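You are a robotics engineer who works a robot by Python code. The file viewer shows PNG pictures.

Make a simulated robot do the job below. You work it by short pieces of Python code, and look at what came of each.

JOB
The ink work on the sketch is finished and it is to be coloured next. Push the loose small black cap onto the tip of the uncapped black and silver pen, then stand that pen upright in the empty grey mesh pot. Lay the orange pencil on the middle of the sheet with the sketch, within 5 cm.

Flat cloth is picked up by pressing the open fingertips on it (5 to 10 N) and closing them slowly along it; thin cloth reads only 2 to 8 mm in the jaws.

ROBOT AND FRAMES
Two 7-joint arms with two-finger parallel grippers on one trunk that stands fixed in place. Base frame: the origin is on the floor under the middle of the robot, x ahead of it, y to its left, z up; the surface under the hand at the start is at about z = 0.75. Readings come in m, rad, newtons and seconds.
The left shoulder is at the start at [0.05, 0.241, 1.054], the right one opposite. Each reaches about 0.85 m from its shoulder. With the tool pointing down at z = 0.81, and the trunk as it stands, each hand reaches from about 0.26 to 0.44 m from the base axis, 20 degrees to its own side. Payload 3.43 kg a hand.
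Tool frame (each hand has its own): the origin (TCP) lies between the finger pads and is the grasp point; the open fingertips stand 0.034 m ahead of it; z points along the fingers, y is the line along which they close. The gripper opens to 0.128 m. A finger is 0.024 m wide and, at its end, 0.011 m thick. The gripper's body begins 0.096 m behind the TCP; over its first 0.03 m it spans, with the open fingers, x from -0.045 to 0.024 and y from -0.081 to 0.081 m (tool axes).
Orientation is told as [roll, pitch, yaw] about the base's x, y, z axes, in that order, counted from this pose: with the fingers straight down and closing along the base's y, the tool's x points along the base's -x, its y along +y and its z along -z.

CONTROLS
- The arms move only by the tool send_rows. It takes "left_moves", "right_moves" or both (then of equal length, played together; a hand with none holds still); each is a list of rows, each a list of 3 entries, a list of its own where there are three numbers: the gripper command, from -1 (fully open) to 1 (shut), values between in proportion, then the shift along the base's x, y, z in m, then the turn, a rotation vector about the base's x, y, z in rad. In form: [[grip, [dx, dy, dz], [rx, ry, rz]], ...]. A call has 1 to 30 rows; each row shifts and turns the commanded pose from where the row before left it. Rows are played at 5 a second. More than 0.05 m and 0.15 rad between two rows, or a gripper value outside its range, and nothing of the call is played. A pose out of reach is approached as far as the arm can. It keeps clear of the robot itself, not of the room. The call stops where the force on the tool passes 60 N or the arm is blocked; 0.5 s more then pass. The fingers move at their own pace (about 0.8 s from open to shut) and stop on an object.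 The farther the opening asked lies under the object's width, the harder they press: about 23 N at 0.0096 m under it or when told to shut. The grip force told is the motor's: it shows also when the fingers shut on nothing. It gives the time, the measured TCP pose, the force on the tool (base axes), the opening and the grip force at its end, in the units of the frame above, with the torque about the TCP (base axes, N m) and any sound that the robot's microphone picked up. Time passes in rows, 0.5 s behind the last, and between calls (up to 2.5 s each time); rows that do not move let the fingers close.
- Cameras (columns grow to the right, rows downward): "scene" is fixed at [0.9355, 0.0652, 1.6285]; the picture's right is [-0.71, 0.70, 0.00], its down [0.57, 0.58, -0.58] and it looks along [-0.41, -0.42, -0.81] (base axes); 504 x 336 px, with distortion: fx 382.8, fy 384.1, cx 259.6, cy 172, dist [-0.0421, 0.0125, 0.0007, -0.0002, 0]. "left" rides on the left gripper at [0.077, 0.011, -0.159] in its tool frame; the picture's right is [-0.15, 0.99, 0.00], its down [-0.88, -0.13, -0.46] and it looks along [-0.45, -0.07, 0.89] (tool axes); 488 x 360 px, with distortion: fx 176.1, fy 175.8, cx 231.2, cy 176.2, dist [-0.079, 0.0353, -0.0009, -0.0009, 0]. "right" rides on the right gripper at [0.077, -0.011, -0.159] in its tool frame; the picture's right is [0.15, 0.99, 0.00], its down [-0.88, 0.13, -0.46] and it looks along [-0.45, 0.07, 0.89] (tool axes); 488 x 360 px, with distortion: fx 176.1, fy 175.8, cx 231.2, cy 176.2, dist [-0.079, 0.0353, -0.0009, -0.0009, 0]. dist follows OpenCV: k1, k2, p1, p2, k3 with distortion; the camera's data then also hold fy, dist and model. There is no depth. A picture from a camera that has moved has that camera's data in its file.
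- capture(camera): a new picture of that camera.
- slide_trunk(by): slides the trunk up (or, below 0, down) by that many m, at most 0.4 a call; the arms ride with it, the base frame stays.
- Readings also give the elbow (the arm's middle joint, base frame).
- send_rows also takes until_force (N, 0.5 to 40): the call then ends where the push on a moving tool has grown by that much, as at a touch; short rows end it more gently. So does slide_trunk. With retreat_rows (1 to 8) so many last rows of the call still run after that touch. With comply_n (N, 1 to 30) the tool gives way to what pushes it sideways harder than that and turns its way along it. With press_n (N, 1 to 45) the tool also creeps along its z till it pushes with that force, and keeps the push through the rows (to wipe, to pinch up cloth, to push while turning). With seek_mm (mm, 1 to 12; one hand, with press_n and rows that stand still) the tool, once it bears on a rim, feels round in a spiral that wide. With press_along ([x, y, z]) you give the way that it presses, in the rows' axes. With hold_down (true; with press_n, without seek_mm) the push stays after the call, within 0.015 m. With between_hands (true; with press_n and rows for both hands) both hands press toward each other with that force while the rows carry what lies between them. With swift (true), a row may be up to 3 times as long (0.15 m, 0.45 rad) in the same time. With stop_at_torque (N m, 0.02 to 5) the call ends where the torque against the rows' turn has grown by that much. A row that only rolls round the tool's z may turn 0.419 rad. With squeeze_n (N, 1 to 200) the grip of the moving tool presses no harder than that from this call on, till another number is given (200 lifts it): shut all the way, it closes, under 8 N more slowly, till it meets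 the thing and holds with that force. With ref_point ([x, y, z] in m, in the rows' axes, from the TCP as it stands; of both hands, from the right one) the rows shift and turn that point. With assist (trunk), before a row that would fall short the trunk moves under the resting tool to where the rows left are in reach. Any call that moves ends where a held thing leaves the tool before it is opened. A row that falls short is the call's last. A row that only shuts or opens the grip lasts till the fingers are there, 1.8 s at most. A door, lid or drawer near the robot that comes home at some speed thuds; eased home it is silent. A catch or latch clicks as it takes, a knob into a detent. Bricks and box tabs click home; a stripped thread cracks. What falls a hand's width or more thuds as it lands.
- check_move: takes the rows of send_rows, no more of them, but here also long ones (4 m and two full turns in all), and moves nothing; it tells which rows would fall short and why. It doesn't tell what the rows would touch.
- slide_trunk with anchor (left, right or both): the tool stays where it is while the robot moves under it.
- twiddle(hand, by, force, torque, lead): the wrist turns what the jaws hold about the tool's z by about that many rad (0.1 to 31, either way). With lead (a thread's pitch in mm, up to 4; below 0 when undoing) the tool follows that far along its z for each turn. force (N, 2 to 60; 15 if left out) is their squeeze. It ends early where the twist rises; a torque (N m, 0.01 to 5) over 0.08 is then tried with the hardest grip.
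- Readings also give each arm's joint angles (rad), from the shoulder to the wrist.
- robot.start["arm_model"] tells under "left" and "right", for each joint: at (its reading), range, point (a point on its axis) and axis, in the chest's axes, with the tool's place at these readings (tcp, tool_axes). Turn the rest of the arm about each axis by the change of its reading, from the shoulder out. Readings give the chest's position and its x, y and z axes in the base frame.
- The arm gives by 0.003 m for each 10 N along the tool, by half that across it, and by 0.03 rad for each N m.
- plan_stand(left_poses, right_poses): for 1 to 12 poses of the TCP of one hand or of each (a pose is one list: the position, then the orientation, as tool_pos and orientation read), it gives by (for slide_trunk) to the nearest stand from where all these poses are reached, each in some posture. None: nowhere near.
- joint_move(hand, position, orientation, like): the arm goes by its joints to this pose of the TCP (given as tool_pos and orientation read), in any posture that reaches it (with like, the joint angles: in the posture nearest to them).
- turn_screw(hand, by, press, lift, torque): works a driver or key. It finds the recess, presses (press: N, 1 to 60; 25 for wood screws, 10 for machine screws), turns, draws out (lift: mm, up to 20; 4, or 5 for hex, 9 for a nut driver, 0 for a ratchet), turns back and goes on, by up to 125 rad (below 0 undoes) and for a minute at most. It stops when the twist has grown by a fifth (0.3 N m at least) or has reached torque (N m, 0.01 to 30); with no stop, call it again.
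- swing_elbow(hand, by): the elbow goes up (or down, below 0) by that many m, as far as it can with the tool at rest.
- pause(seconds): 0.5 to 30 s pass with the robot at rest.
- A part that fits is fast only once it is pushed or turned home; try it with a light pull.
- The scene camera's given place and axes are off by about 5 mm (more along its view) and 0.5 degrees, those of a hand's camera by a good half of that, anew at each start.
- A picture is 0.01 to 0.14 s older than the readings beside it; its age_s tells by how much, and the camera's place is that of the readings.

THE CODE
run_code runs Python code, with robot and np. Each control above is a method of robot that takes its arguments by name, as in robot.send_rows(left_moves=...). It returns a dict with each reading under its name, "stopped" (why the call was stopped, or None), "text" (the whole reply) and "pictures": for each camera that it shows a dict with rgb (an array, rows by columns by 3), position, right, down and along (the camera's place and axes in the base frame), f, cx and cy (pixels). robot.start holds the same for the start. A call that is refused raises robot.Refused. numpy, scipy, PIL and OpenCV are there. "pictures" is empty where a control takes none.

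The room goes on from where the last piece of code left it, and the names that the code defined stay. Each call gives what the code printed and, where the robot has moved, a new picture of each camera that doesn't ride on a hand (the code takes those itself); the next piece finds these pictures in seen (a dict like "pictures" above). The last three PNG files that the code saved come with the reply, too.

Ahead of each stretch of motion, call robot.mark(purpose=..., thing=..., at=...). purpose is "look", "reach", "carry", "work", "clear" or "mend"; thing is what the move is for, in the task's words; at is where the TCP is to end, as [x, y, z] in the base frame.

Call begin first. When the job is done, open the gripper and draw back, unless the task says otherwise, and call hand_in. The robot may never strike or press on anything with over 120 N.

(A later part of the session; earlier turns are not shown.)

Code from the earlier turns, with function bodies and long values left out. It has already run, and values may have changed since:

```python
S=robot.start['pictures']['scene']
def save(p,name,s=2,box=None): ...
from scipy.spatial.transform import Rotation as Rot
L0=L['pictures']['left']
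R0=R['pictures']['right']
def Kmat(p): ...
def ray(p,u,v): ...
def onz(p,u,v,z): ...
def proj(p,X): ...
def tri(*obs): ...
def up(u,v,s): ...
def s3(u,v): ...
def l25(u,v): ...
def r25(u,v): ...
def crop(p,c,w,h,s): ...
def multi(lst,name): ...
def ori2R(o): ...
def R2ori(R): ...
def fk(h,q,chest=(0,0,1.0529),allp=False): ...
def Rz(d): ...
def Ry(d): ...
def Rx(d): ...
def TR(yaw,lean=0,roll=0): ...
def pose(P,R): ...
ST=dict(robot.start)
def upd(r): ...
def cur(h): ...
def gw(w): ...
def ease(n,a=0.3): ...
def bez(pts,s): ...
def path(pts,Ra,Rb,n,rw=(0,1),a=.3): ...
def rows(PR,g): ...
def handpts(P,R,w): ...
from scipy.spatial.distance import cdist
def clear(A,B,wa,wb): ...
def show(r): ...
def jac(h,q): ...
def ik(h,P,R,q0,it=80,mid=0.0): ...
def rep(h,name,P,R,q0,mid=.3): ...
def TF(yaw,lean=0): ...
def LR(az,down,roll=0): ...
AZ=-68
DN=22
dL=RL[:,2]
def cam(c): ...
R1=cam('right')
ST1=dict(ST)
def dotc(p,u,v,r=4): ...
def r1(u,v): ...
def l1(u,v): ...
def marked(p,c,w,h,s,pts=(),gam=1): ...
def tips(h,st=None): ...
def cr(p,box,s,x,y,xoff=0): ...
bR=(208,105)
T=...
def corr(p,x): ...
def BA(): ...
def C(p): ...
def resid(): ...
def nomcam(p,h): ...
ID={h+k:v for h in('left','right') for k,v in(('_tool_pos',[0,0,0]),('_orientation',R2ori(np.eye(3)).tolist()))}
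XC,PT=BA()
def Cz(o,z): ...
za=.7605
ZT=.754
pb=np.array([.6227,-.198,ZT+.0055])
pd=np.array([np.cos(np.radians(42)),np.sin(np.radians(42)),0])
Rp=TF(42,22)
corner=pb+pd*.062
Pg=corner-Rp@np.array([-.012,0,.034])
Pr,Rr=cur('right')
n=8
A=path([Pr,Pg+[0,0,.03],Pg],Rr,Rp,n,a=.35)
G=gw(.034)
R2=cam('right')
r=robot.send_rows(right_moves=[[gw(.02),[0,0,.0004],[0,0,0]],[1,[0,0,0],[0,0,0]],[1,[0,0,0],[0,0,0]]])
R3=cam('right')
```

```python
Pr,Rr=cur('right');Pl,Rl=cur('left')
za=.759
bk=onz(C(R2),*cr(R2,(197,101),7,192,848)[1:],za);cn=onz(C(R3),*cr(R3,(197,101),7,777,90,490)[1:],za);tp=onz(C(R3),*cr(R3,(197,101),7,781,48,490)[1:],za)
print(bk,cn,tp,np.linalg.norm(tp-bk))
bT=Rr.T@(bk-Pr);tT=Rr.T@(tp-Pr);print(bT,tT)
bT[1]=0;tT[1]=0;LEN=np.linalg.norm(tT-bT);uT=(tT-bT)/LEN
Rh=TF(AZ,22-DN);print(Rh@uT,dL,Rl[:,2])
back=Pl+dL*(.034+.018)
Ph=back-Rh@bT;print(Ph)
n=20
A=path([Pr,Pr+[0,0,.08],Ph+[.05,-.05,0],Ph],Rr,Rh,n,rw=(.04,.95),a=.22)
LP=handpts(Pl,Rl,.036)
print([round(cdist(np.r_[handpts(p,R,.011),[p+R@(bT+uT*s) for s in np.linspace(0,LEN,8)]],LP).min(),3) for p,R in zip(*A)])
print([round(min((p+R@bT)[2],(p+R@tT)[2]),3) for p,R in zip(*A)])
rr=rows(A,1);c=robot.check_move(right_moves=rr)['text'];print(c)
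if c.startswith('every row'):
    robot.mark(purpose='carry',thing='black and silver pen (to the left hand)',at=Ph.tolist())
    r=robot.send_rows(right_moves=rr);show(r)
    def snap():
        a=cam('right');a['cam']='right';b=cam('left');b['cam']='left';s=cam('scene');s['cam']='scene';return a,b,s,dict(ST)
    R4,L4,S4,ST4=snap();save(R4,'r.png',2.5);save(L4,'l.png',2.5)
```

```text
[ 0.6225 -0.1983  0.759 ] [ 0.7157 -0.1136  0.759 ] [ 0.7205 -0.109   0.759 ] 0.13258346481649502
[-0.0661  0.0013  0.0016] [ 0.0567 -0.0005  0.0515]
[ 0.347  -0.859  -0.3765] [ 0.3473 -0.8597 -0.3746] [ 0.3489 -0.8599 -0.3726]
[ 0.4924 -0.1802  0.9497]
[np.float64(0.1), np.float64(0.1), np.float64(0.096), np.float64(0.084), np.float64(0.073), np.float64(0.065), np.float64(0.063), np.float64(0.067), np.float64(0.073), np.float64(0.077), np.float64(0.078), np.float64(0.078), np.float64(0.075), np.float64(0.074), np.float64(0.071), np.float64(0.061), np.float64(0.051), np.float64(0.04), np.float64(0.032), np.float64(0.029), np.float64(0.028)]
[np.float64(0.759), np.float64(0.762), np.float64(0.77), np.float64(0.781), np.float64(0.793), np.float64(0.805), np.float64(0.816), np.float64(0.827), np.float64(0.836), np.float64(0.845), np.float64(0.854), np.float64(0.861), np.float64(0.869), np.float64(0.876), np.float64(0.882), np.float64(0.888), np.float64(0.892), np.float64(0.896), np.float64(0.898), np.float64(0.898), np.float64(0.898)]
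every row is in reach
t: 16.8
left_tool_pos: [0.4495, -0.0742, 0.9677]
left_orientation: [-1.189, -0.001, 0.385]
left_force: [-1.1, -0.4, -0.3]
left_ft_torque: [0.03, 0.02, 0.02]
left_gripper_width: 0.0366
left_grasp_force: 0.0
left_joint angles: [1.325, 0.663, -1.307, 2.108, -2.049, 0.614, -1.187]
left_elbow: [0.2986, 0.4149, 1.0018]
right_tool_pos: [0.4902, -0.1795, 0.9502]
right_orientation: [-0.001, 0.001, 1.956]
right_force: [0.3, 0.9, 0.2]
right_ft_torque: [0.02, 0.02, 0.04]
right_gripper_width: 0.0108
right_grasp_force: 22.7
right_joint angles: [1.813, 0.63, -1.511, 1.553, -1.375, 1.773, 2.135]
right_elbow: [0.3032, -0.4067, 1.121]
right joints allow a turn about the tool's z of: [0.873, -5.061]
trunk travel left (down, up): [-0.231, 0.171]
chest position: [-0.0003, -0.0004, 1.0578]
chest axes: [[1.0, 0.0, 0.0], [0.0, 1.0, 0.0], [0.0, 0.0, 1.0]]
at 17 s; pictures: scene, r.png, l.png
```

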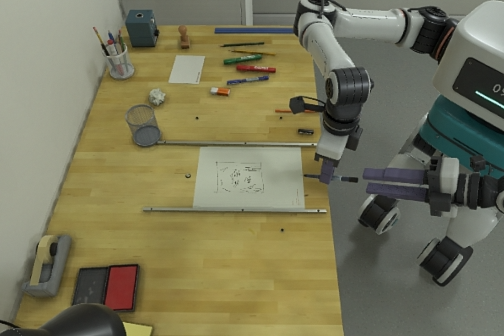

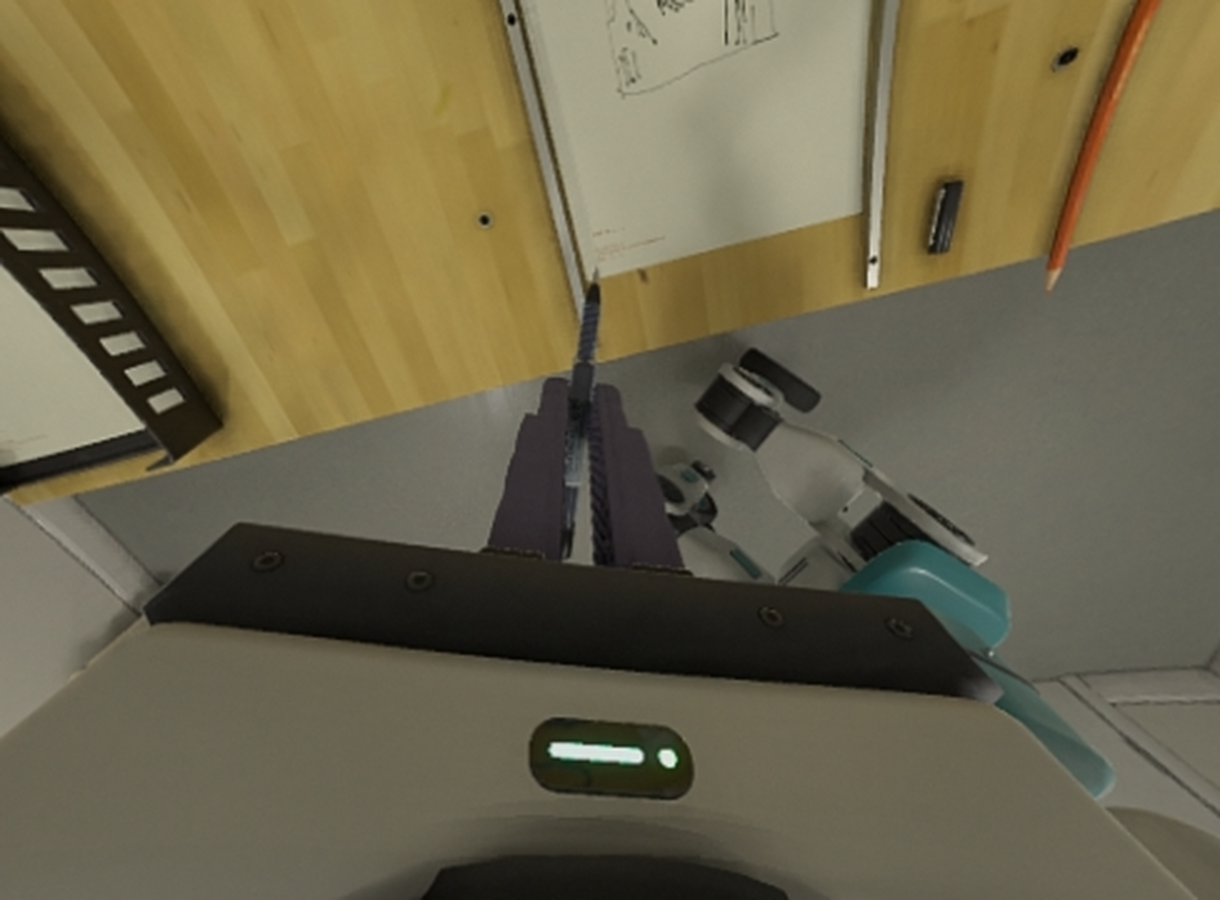

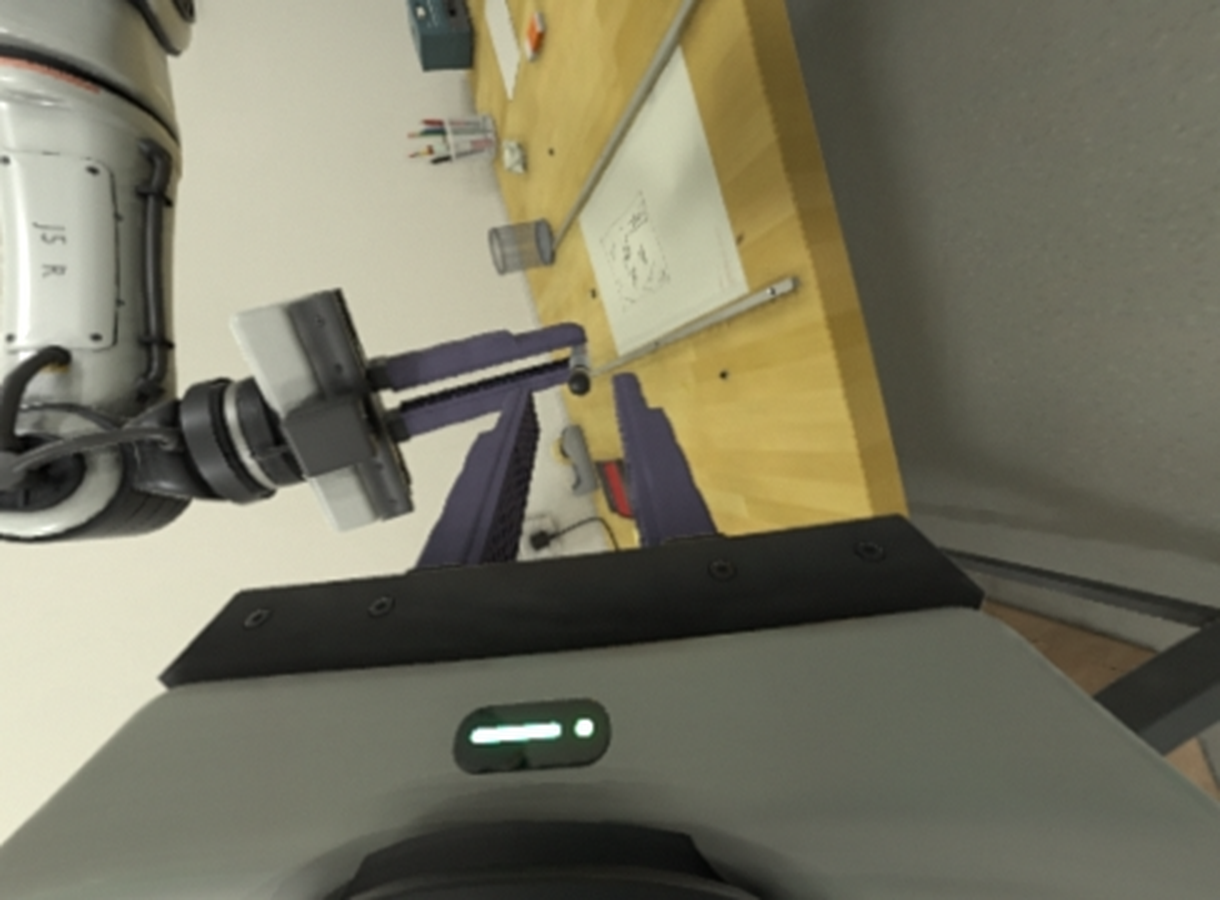

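```python
Pr,Rr=cur('right');Pl,Rl=cur('left')
axp=[Pl+Rl@np.array([0,0,z]) for z in(.034,.052,.10,.184)]
pp=[Pr+Rr@bT,Pr+Rr@tT]
print([Rl.T@(p-Pl) for p in pp])
multi([marked(C(L4),(232,150),50,50,14,pp+tips('left')),marked(C(S4),(338,180),80,50,11,pp+tips('left'))],'h.png')
multi([marked(C(R4),(377,87),44,44,16,gam=.7),marked(C(R4),(232,166),70,130,6,pp)],'cap.png')
```

```text
[array([0.0019, 0.0004, 0.0505]), array([0.0018, 0.0008, 0.1831])]
h.png [(207, 125, 257, 175), (298, 155, 378, 205)]
cap.png [(355, 65, 399, 109), (197, 101, 267, 231)]
at 17 s; pictures: h.png, cap.png
```

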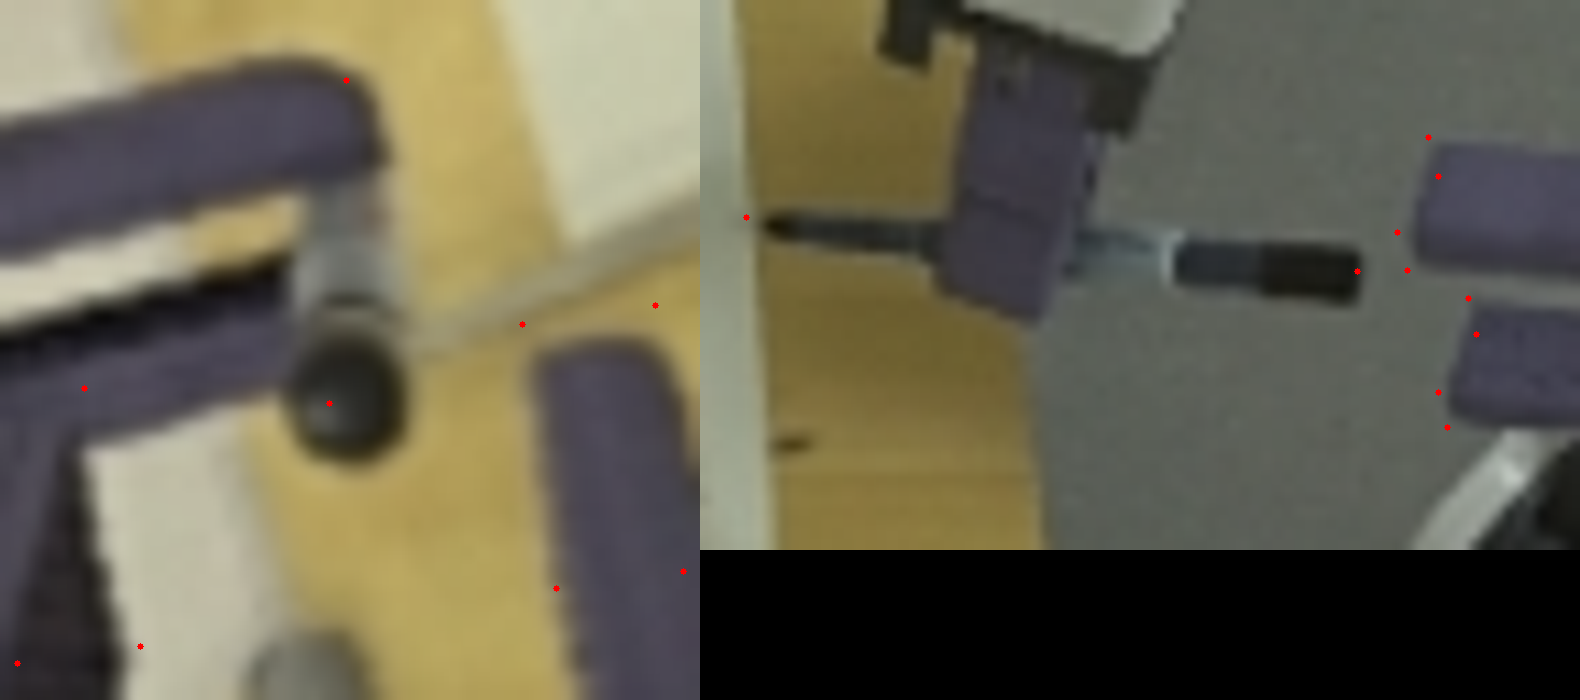

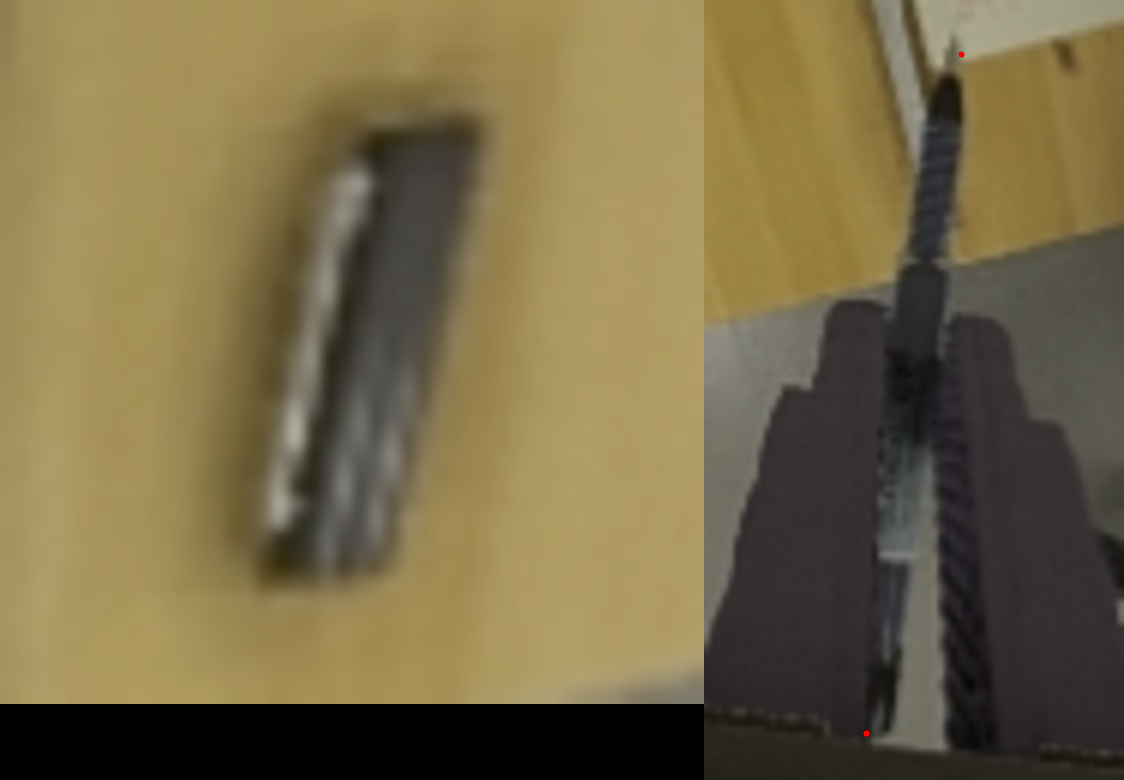

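```python
Pt=Pl+Rl@np.array([.0018,.0018,.058])
n=6;B=path([Pl,Pt],Rl,Rl,n,a=.4)
robot.mark(purpose='reach',thing='black and silver pen (left hand takes it over)',at=Pt.tolist())
z3=[0,0,0]
r=robot.send_rows(left_moves=rows(B,np.linspace(gw(.034),gw(.024),n))+[[gw(.02),z3,z3],[1,z3,z3],[1,z3,z3]]);show(r)
R5,L5,S5,ST5=snap()
Pr,Rr=cur('right');Pl,Rl=cur('left');pp=[Pr+Rr@bT,Pr+Rr@tT]
multi([marked(C(L5),(232,160),60,60,11,pp),marked(C(S5),(330,180),80,50,11,pp)],'h.png')
```

```text
t: 19.5
left_tool_pos: [0.4688, -0.1237, 0.9439]
left_orientation: [-1.185, 0.0, 0.383]
left_force: [-0.4, -0.6, -0.2]
left_mean force: [-0.26, 0.11, -0.09]
left_ft_torque: [0.03, 0.0, 0.01]
left_gripper_width: 0.011
left_grasp_force: 23.2
left_joint angles: [1.281, 0.485, -1.335, 1.955, -2.154, 0.613, -1.168]
left_elbow: [0.3238, 0.3676, 0.984]
right_tool_pos: [0.4905, -0.1798, 0.9502]
right_orientation: [-0.002, 0.0, 1.958]
right_force: [-0.1, -0.2, -1.0]
right_mean force: [0.42, -0.18, 0.08]
right_ft_torque: [0.02, -0.03, -0.03]
right_gripper_width: 0.0108
right_grasp_force: 22.8
right_joint angles: [1.813, 0.63, -1.511, 1.553, -1.375, 1.773, 2.133]
right_elbow: [0.3034, -0.4105, 1.122]
left joints allow a turn about the tool's z of: [2.967, -4.538]
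trunk travel left (down, up): [-0.231, 0.171]
chest position: [-0.0003, -0.0004, 1.0578]
chest axes: [[1.0, 0.0, 0.0], [0.0, 1.0, 0.0], [0.0, 0.0, 1.0]]
h.png [(202, 130, 262, 190), (290, 155, 370, 205)]
at 20 s; pictures: scene, h.png
```

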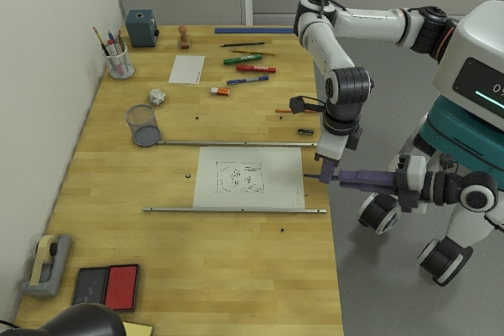

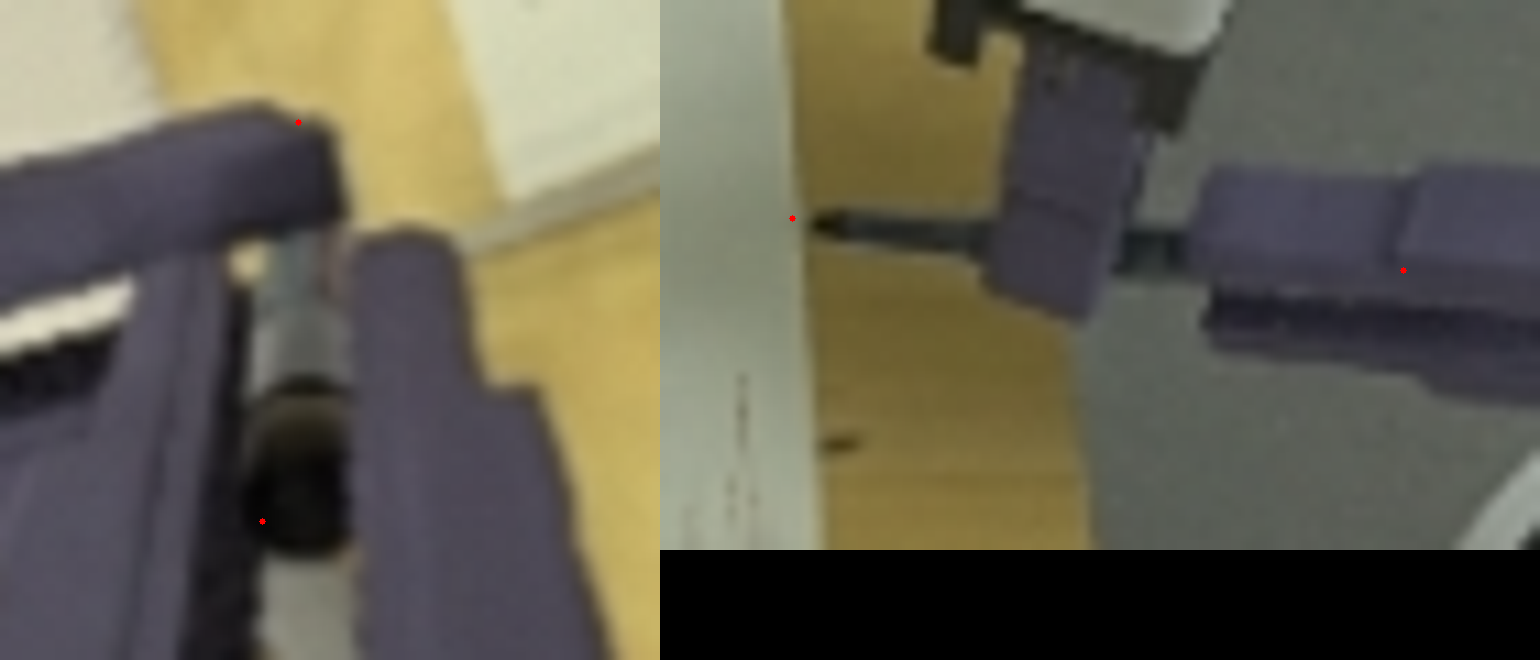

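```python
zc=.7595
b4=(355,65)
print('R4',Cz(cr(R4,b4,16,432,128),zc),Cz(cr(R4,b4,16,340,578),zc))
print('L0',Cz(cr(L0,(41,51),12,668,360,480),zc),Cz(cr(L0,(41,51),12,750,122,480),zc))
print('R0',Cz(cr(R0,(193,109),12,1112,294,960),zc),Cz(cr(R0,(193,109),12,1295,188,960),zc))
print('S',Cz(cr(S,(285,111),12,160,242),zc),Cz(cr(S,(285,111),12,343,252),zc))
print('d1',Cz((R4,*up(1067,57,2.5)),.754),'d2',Cz((R4,*up(484,219,2.5)),.754))
multi([marked(C(S),(143,125),56,56,12),marked(C(L4),(208,98),40,40,16)],'pot.png')
Pcap=np.array([.299,-.387,.787]);Rc=TF(-46,0)
Rins=TF(AZ,-DN);Pins=Pl+dL*.16-Rins[:,2]*.027
def longrows(seq,P,R,g=1):
    o=[]
    for P2,R2_ in seq:o.append([g,(P2-P).tolist(),Rot.from_matrix(R2_@R.T).as_rotvec().tolist()]);P,R=P2,R2_
    return o
seq=[(Pr+[0,0,.025],Rr),(Pcap+[0,0,.07],Rc),(Pcap,Rc),(Pcap+[0,0,.06],Rc),(Pins,Rins),(np.array([.58,-.5,1.02]),TF(-35,40)),(np.array([.63,-.70,1.0]),TF(-12,75)),(np.array([.63,-.70,.885]),TF(-12,75))]
print(robot.check_move(right_moves=longrows(seq,Pr,Rr))['text'])
```

```text
R4 [ 0.3161 -0.4054  0.7595] [ 0.2864 -0.3701  0.7595]
L0 [ 0.3162 -0.4072  0.7595] [ 0.287  -0.3718  0.7595]
R0 [ 0.3137 -0.4078  0.7595] [ 0.2855 -0.3713  0.7595]
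S [ 0.3173 -0.4044  0.7595] [ 0.2871 -0.3697  0.7595]
d1 [ 0.3124 -0.4809  0.754 ] d2 [ 0.5907 -0.2117  0.754 ]
pot.png [(115, 97, 171, 153), (188, 78, 228, 118)]
every row is in reach
at 20 s; pictures: scene, pot.png
```

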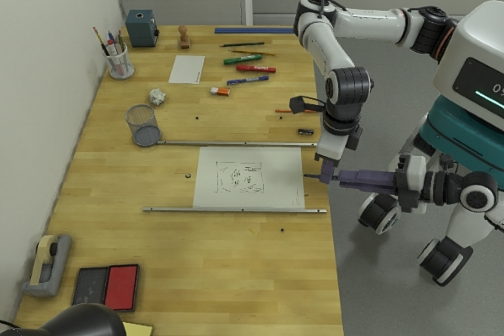

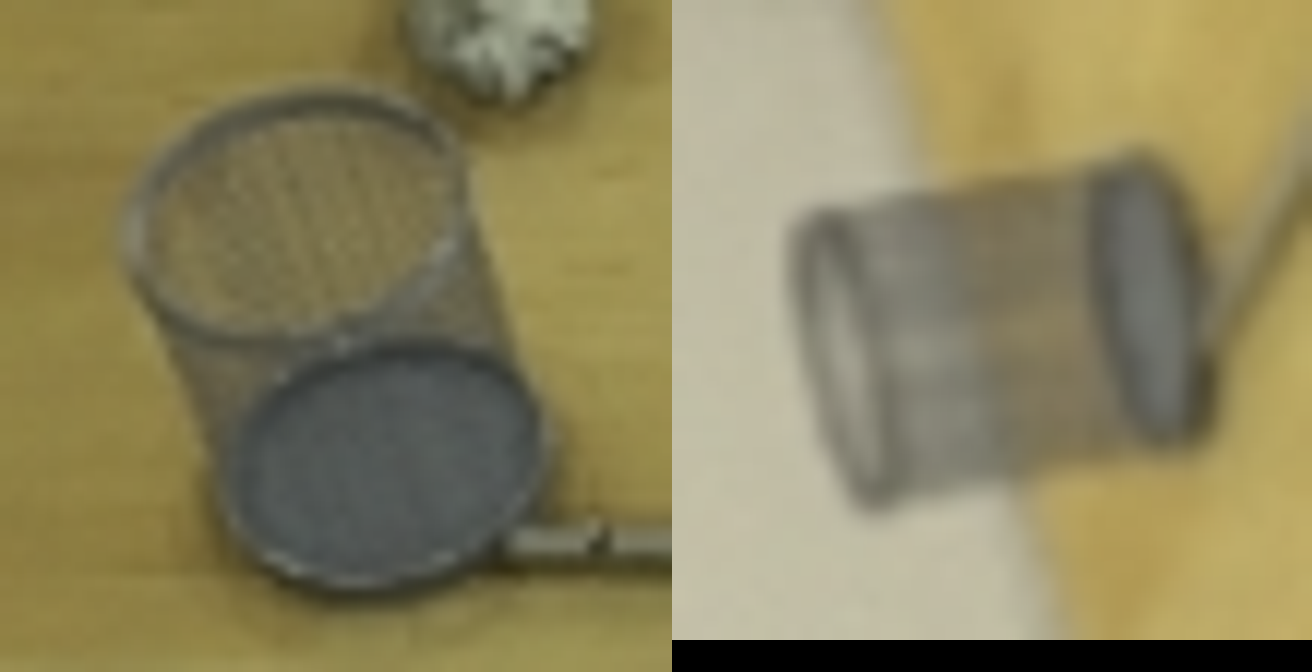

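```python
Rc=TF(-50.3,0);Pcap=np.array([.3015,-.3883,.785])+Rc[:,0]*.002
Pc0=Pcap+[0,0,.04];G=gw(.036)
n=14;A=path([Pr,Pr+[0,0,.075],Pr+[-.05,-.06,.06],Pc0+[0,0,.07],Pc0],Rr,Rc,n,rw=(.08,.9),a=.3)
penp=np.array([Pl+Rl[:,2]*s for s in np.linspace(0,.127,30)])
print([round(float(cdist(handpts(p,R,.036),penp).min()),3) for p,R in zip(*A)])
print([round(float(cdist(handpts(p,R,.036),handpts(Pl,Rl,.011)).min()),3) for p,R in zip(*A)])
print(np.round(A[0][:6]-Pr,3))
rr=[[G,z3,z3]]+rows(A,G)
robot.mark(purpose='reach',thing='small black cap',at=Pc0.tolist())
r=robot.send_rows(right_moves=rr);show(r)
R6,L6,S6,ST6=snap();save(R6,'r.png',2.5)
Pl,Rl=cur('left');pp=[Pl+Rl@np.array([0,0,z]) for z in(-.0075,.125)]
multi([marked(C(L6),(232,150),50,50,13,pp),marked(C(S6),(325,178),60,40,14,pp)],'h.png')
multi([marked(C(R6),(232,160),70,70,12,gam=.7)],'cap.png')
```

```text
[0.017, 0.017, 0.02, 0.034, 0.044, 0.062, 0.084, 0.107, 0.133, 0.154, 0.165, 0.174, 0.181, 0.183, 0.183]
[0.011, 0.012, 0.013, 0.022, 0.036, 0.061, 0.091, 0.116, 0.122, 0.135, 0.153, 0.172, 0.188, 0.194, 0.195]
[[ 0.     0.     0.   ]
 [-0.    -0.     0.006]
 [-0.003 -0.003  0.024]
 [-0.016 -0.019  0.04 ]
 [-0.038 -0.044  0.04 ]
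 [-0.06  -0.068  0.031]]
t: 23.4
left_tool_pos: [0.4687, -0.1238, 0.944]
left_orientation: [-1.187, -0.002, 0.383]
left_force: [-0.9, 0.9, 0.1]
left_ft_torque: [-0.01, 0.01, 0.03]
left_gripper_width: 0.011
left_grasp_force: 23.1
left_joint angles: [1.283, 0.485, -1.335, 1.955, -2.154, 0.613, -1.168]
left_elbow: [0.3222, 0.3685, 0.9812]
right_tool_pos: [0.3041, -0.3918, 0.8257]
right_orientation: [0.004, 0.0, 2.262]
right_force: [-1.0, 0.3, -0.5]
right_ft_torque: [0.04, 0.01, 0.01]
right_gripper_width: 0.0356
right_grasp_force: 0.1
right_joint angles: [1.649, 1.634, -1.632, 2.264, -1.566, 1.59, 1.511]
right_elbow: [0.0518, -0.548, 1.056]
right joints allow a turn about the tool's z of: [1.396, -4.363]
trunk travel left (down, up): [-0.231, 0.171]
chest position: [-0.0003, -0.0004, 1.0573]
chest axes: [[1.0, 0.0, 0.0], [0.0, 1.0, 0.0], [0.0, 0.0, 1.0]]
h.png [(207, 125, 257, 175), (295, 158, 355, 198)]
cap.png [(197, 125, 267, 195)]
at 23 s; pictures: scene, r.png, h.png, cap.png
```

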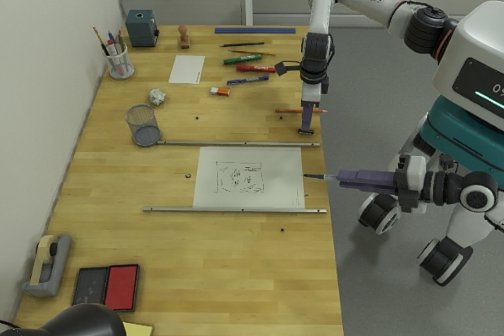

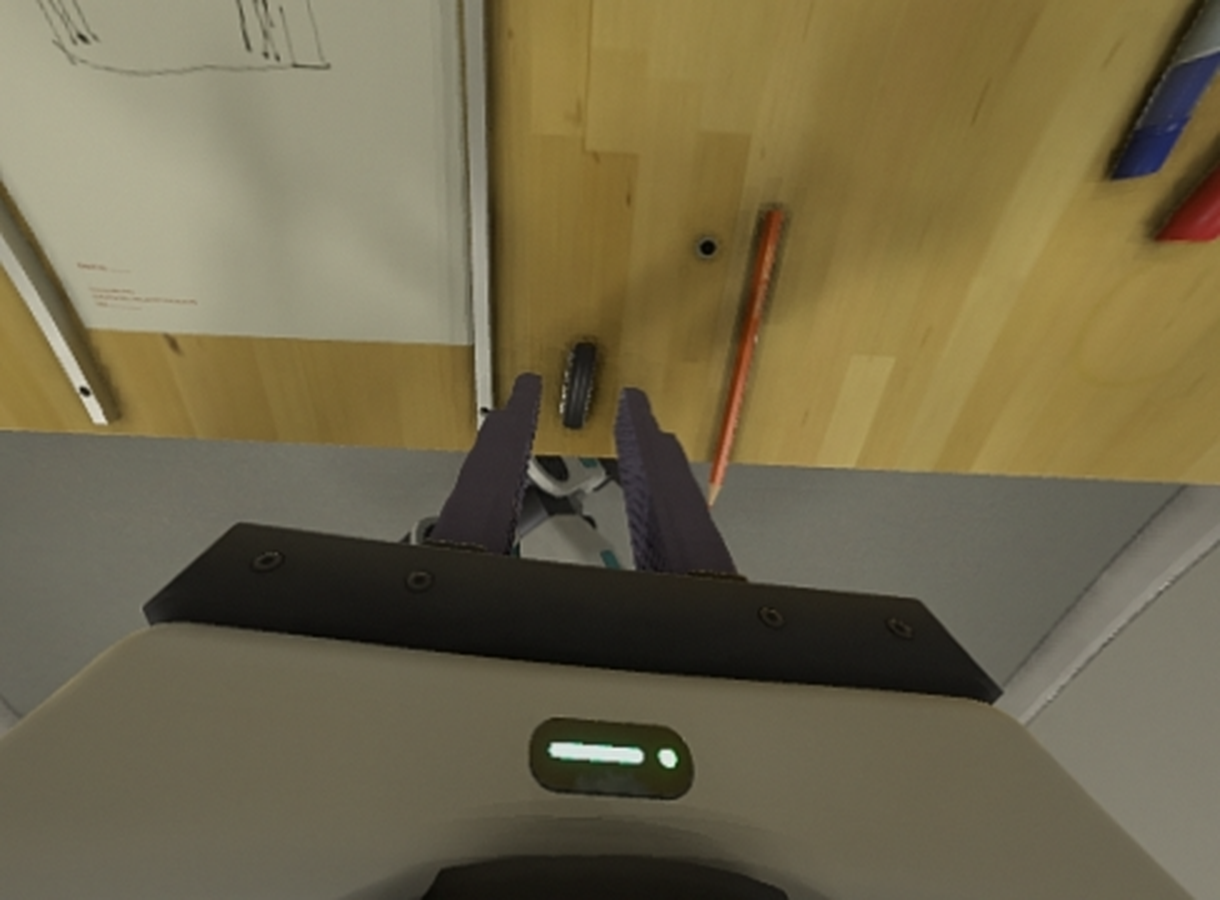

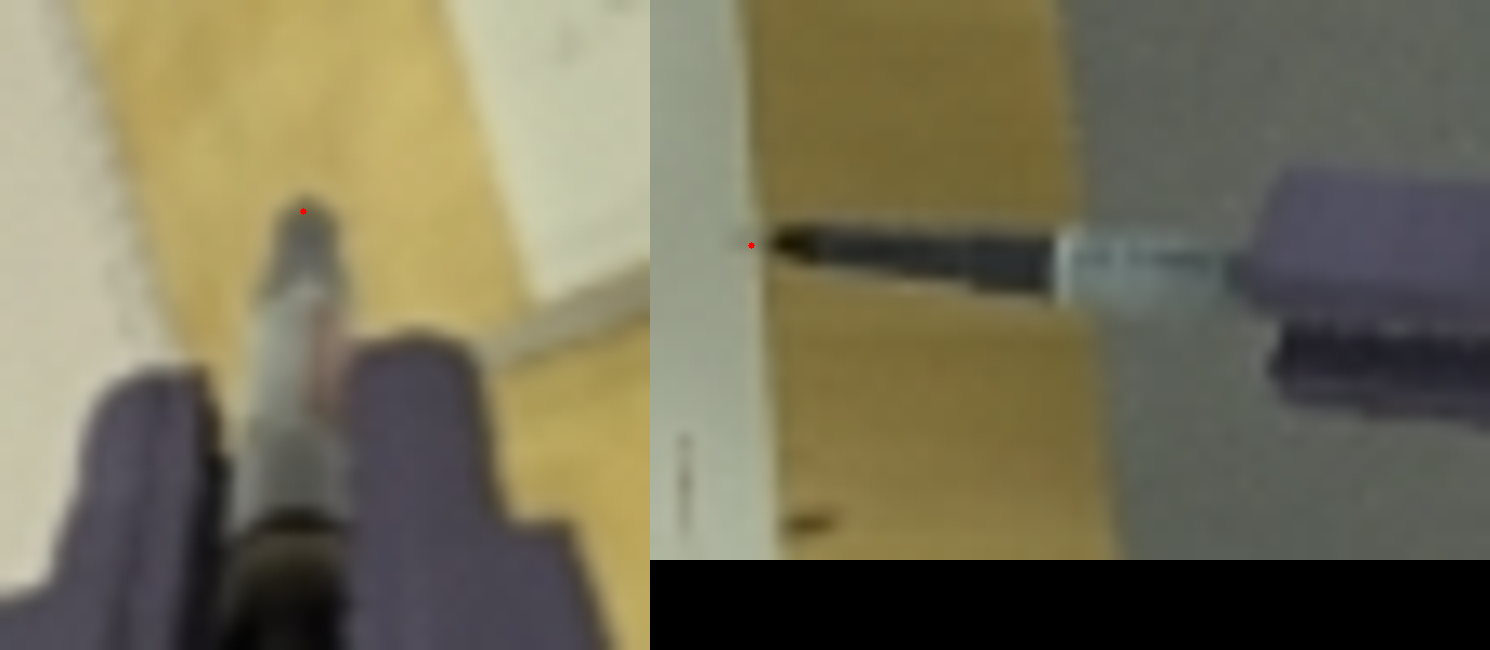

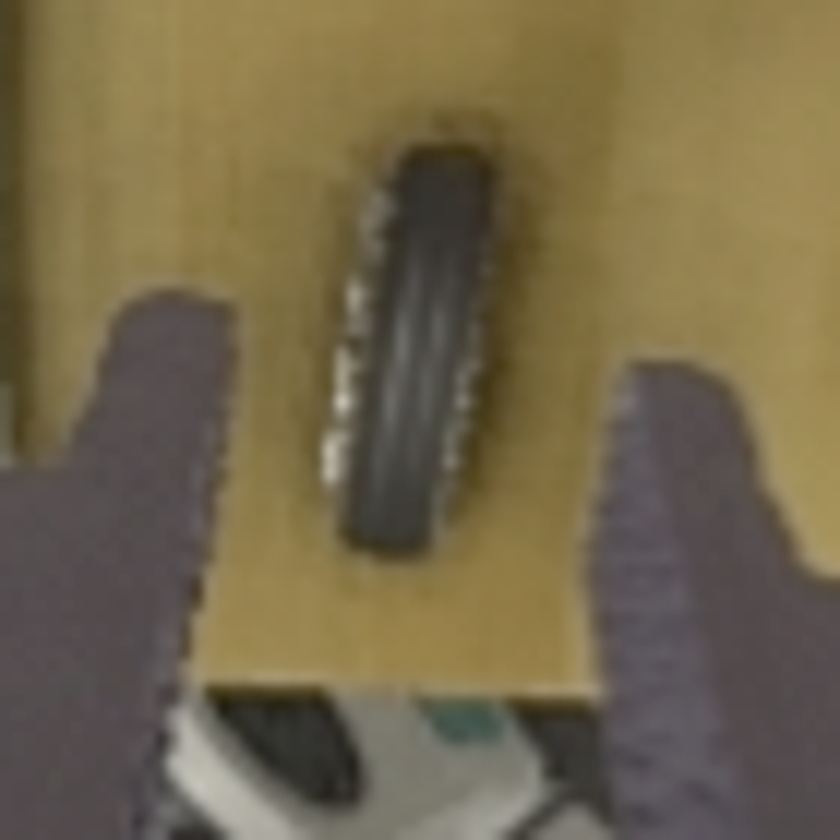

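```python
print(ST['t'],ST['right_tool_pos'],ST['left_tool_pos'])
R6b=cam('right');R6b['cam']='right';print(R6b['position'],R6['position'])
b6=(197,125)
e0=Cz(cr(R6,b6,12,447,152),zc);e1=Cz(cr(R6,b6,12,386,548),zc)
print(e0,e1,np.linalg.norm(e0-e1),np.degrees(np.arctan2(*(e0-e1)[[1,0]])))
print('dia',np.linalg.norm(Cz(cr(R6,b6,12,366,345),zc)-Cz(cr(R6,b6,12,472,358),zc)),'with clip',np.linalg.norm(Cz(cr(R6,b6,12,335,342),zc)-Cz(cr(R6,b6,12,472,358),zc)))
Pr,Rr=cur('right');print(Rr.T@(e0-Pr),Rr.T@(e1-Pr))
print('d1',tri((C(R6),*up(707,246,2.5)),(C(R4),*up(1067,57,2.5)),(C(R0),*up(443,320,2.5))))
pe0=Cz((R6,*up(775,209,2.5)),.757);pe1=Cz((R6,*up(711,506,2.5)),.757);print('pencil',pe0,pe1,np.linalg.norm(pe1-pe0))
save(R6b,'r.png',2)
```

```text
23.4 [0.3041, -0.3918, 0.8257] [0.4687, -0.1238, 0.944]
[ 0.3623 -0.4437  0.9848] [ 0.3623 -0.4437  0.9848]
[ 0.3162 -0.4073  0.7595] [ 0.2859 -0.3708  0.7595] 0.04738669006586593 -50.27820979092277
dia 0.011923842852800548 with clip 0.01538680040980236
[0.0196 0.0003 0.0662] [-0.0277  0.0003  0.0662]
d1 (array([ 0.3115, -0.4827,  0.7523]), [0.0001, 0.0007, 0.0007])
pencil [ 0.3047 -0.5153  0.757 ] [ 0.1853 -0.3973  0.757 ] 0.16792648760028064
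at 23 s; pictures: r.png
```

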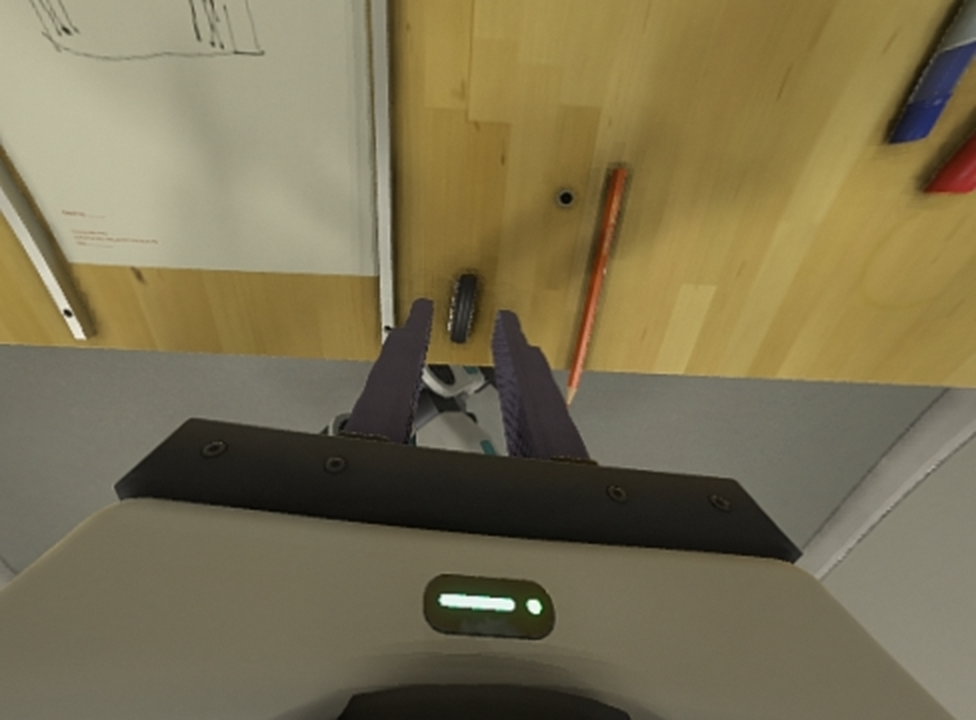

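```python
Pt=Pr+Rr@np.array([-.0015,-.0006,0]);Pt[2]=.7875
G=gw(.03)
A=path([Pr,Pt],Rr,Rc,5,a=.4)
robot.mark(purpose='reach',thing='small black cap',at=[float(Pt[0]),float(Pt[1]),.784])
r=robot.send_rows(right_moves=rows(A,G));upd(r);print(r['stopped'],r['right_tool_pos'],r['right_orientation'],r['right_force'])
if r['stopped'] is None:
    r=robot.send_rows(right_moves=[[G,[0,0,-.0012],[0,0,0]]]*7,until_force=2.5);upd(r);print(r['stopped'],r['right_tool_pos'],r['right_force'])
R7=cam('right');R7['cam']='right';ST7=dict(ST)
if r['stopped']:
    r=robot.send_rows(right_moves=[[gw(.022),[0,0,.0004],z3],[1,z3,z3],[1,z3,z3]]);show(r)
R8,L8,S8,ST8=snap()
multi([marked(R7,(232,160),70,70,11,gam=.7),marked(R8,(232,160),70,70,11,gam=.7)],'cap.png')
```

```text
None [0.3042, -0.3896, 0.7878] [-0.004, -0.002, 2.268] [0.9, 0.1, 0.4]
stopped in row 5 (right hand): the force on the tool changed by as much as was asked; the commanded pose now lies on the row's line, as far along as the tool got [0.3043, -0.3891, 0.7843] [-0.3, 0.6, 0.0]
t: 27.6
left_tool_pos: [0.4687, -0.1237, 0.944]
left_orientation: [-1.187, -0.002, 0.383]
left_force: [0.8, 1.3, 0.4]
left_mean force: [0.17, -0.07, -0.54]
left_ft_torque: [-0.01, 0.02, 0.02]
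left_gripper_width: 0.011
left_grasp_force: 22.9
left_joint angles: [1.283, 0.485, -1.335, 1.955, -2.154, 0.613, -1.168]
left_elbow: [0.3222, 0.3685, 0.9812]
right_tool_pos: [0.3039, -0.3887, 0.7843]
right_orientation: [-0.004, 0.0, 2.268]
right_force: [0.1, -0.2, 0.3]
right_mean force: [0.38, -0.07, -0.03]
right_ft_torque: [0.03, -0.01, -0.02]
right_gripper_width: 0.0134
right_grasp_force: 23.0
right_joint angles: [1.555, 1.627, -1.698, 2.265, -1.662, 1.456, 1.515]
right_elbow: [0.0527, -0.5518, 1.0547]
right joints allow a turn about the tool's z of: [1.396, -4.538]
trunk travel left (down, up): [-0.229, 0.172]
chest position: [-0.0003, 0.0017, 1.0573]
chest axes: [[1.0, 0.0, 0.0], [0.0, 1.0, 0.0], [0.0, 0.0, 1.0]]
cap.png [(197, 125, 267, 195), (197, 125, 267, 195)]
at 28 s; pictures: scene, cap.png
```

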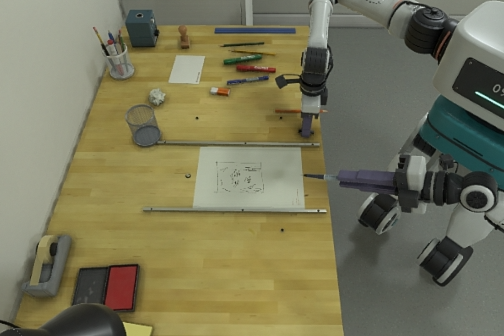

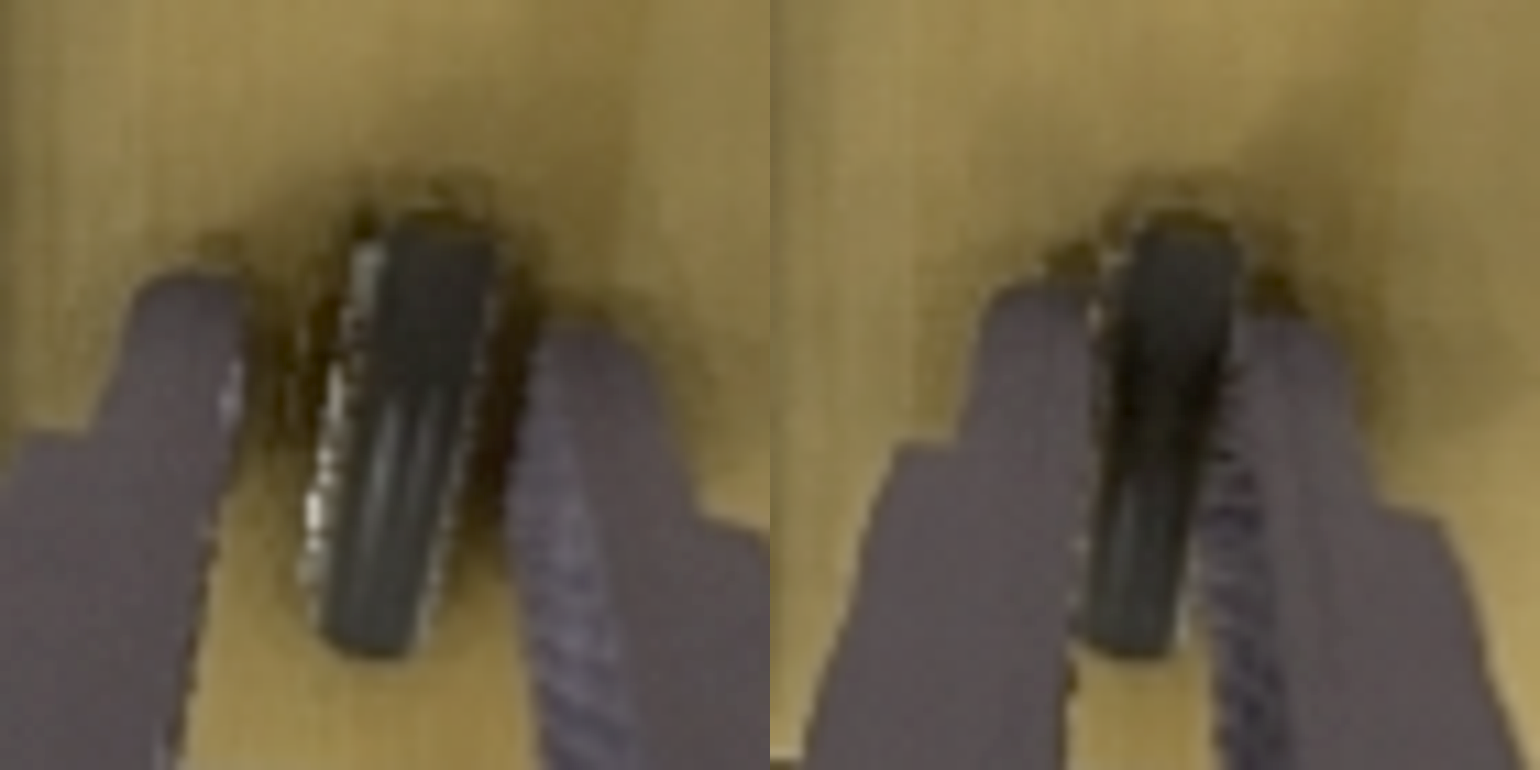

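```python
RT=C(nomcam(R8,'right'));LT=C(nomcam(L8,'left'))
for z in(.026,):
    c0=onz(RT,*cr(R8,b6,11,1187,232,770)[1:],z);c1=onz(RT,*cr(R8,b6,11,1127,640,770)[1:],z);print(c0,c1)
capO=np.array([c1[0],(c0[1]+c1[1])/2,.0262])   # mouth centre, right tool frame
Pr,Rr=cur('right');Pl,Rl=cur('left');dP=Rl[:,2]
yh=-Rl[:,0];Rins=np.stack([dP,np.cross(Rl[:,1],dP),Rl[:,1]],1);print(Rins,TF(AZ,-DN))
TIP=.126
Pins=Pl+dP*(TIP+.012)-Rins@capO;print(Pins)
n=15;A=path([Pr,Pr+[0,0,.10],Pins+dP*.09+[0,0,.02],Pins],Rr,Rins,n,rw=(.08,.85),a=.28)
penp=np.array([Pl+dP*s for s in np.linspace(0,.127,30)])
print([round(float(cdist(np.r_[handpts(p,R,.013),[p+R@capO]],penp).min()),3) for p,R in zip(*A)])
print([round(float(cdist(handpts(p,R,.013),handpts(Pl,Rl,.011)).min()),3) for p,R in zip(*A)])
rr=rows(A,1);c=robot.check_move(right_moves=rr+[[1,(-dP*.06).tolist(),z3]])['text'];print(c)
if c.startswith('every row'):
    robot.mark(purpose='carry',thing='small black cap (to the tip of the pen)',at=Pins.tolist())
    r=robot.send_rows(right_moves=rr);show(r)
    R9,L9,S9,ST9=snap()
    Pr,Rr=cur('right');Pl,Rl=cur('left');pp=[Pl+Rl[:,2]*TIP,Pr+Rr@capO,Pr+Rr@(capO+[.044,0,0])]
    print([Rl.T@(p-Pl) for p in pp],Rl.T@Rr[:,0])
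    save(L9,'l.png',2.5)
    multi([marked(C(L9),(230,140),40,40,16,pp,gam=.8),marked(C(S9),(300,175),60,40,16,pp,gam=.8)],'h.png')
    multi([marked(C(R9),(230,185),60,90,11,pp,gam=.7)],'cap.png')
```

```text
[0.0208 0.0003 0.026 ] [-0.0253  0.0011  0.026 ]
[[ 0.3472 -0.9275 -0.1382]
 [-0.8598 -0.3737  0.348 ]
 [-0.3744 -0.002  -0.9272]] [[ 0.3473 -0.9272 -0.1403]
 [-0.8597 -0.3746  0.3473]
 [-0.3746  0.     -0.9272]]
[ 0.5297 -0.273   0.9071]
[0.181, 0.18, 0.177, 0.169, 0.158, 0.142, 0.128, 0.118, 0.113, 0.107, 0.087, 0.07, 0.048, 0.03, 0.016, 0.011]
[0.194, 0.193, 0.192, 0.183, 0.169, 0.156, 0.146, 0.142, 0.142, 0.148, 0.156, 0.159, 0.15, 0.135, 0.122, 0.117]
every row is in reach
t: 31.1
left_tool_pos: [0.4688, -0.1237, 0.944]
left_orientation: [-1.187, -0.002, 0.383]
left_force: [-0.1, 0.6, 0.1]
left_ft_torque: [0.01, -0.05, -0.03]
left_gripper_width: 0.0109
left_grasp_force: 23.3
left_joint angles: [1.286, 0.485, -1.332, 1.955, -2.149, 0.614, -1.168]
left_elbow: [0.3255, 0.3682, 0.9798]
right_tool_pos: [0.5299, -0.2735, 0.9073]
right_orientation: [-0.005, -0.381, 1.952]
right_force: [0.0, -0.8, 0.2]
right_ft_torque: [-0.02, 0.0, 0.03]
right_gripper_width: 0.0134
right_grasp_force: 22.9
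right_joint angles: [1.681, 0.794, -1.522, 1.178, -1.162, 1.702, 1.632]
right_elbow: [0.2812, -0.4484, 1.0833]
right joints allow a turn about the tool's z of: [1.396, -4.538]
trunk travel left (down, up): [-0.229, 0.172]
chest position: [-0.0009, 0.0009, 1.0557]
chest axes: [[1.0, 0.0, 0.0], [0.0, 1.0, 0.0], [0.0, 0.0, 1.0]]
[array([0.   , 0.   , 0.126]), array([-0.0001, -0.0003,  0.1385]), array([ 0.    , -0.0004,  0.1825])] [ 0.0024 -0.0028  1.    ]
h.png [(210, 120, 250, 160), (270, 155, 330, 195)]
cap.png [(200, 140, 260, 230)]
at 31 s; pictures: scene, l.png, h.png, cap.png
```

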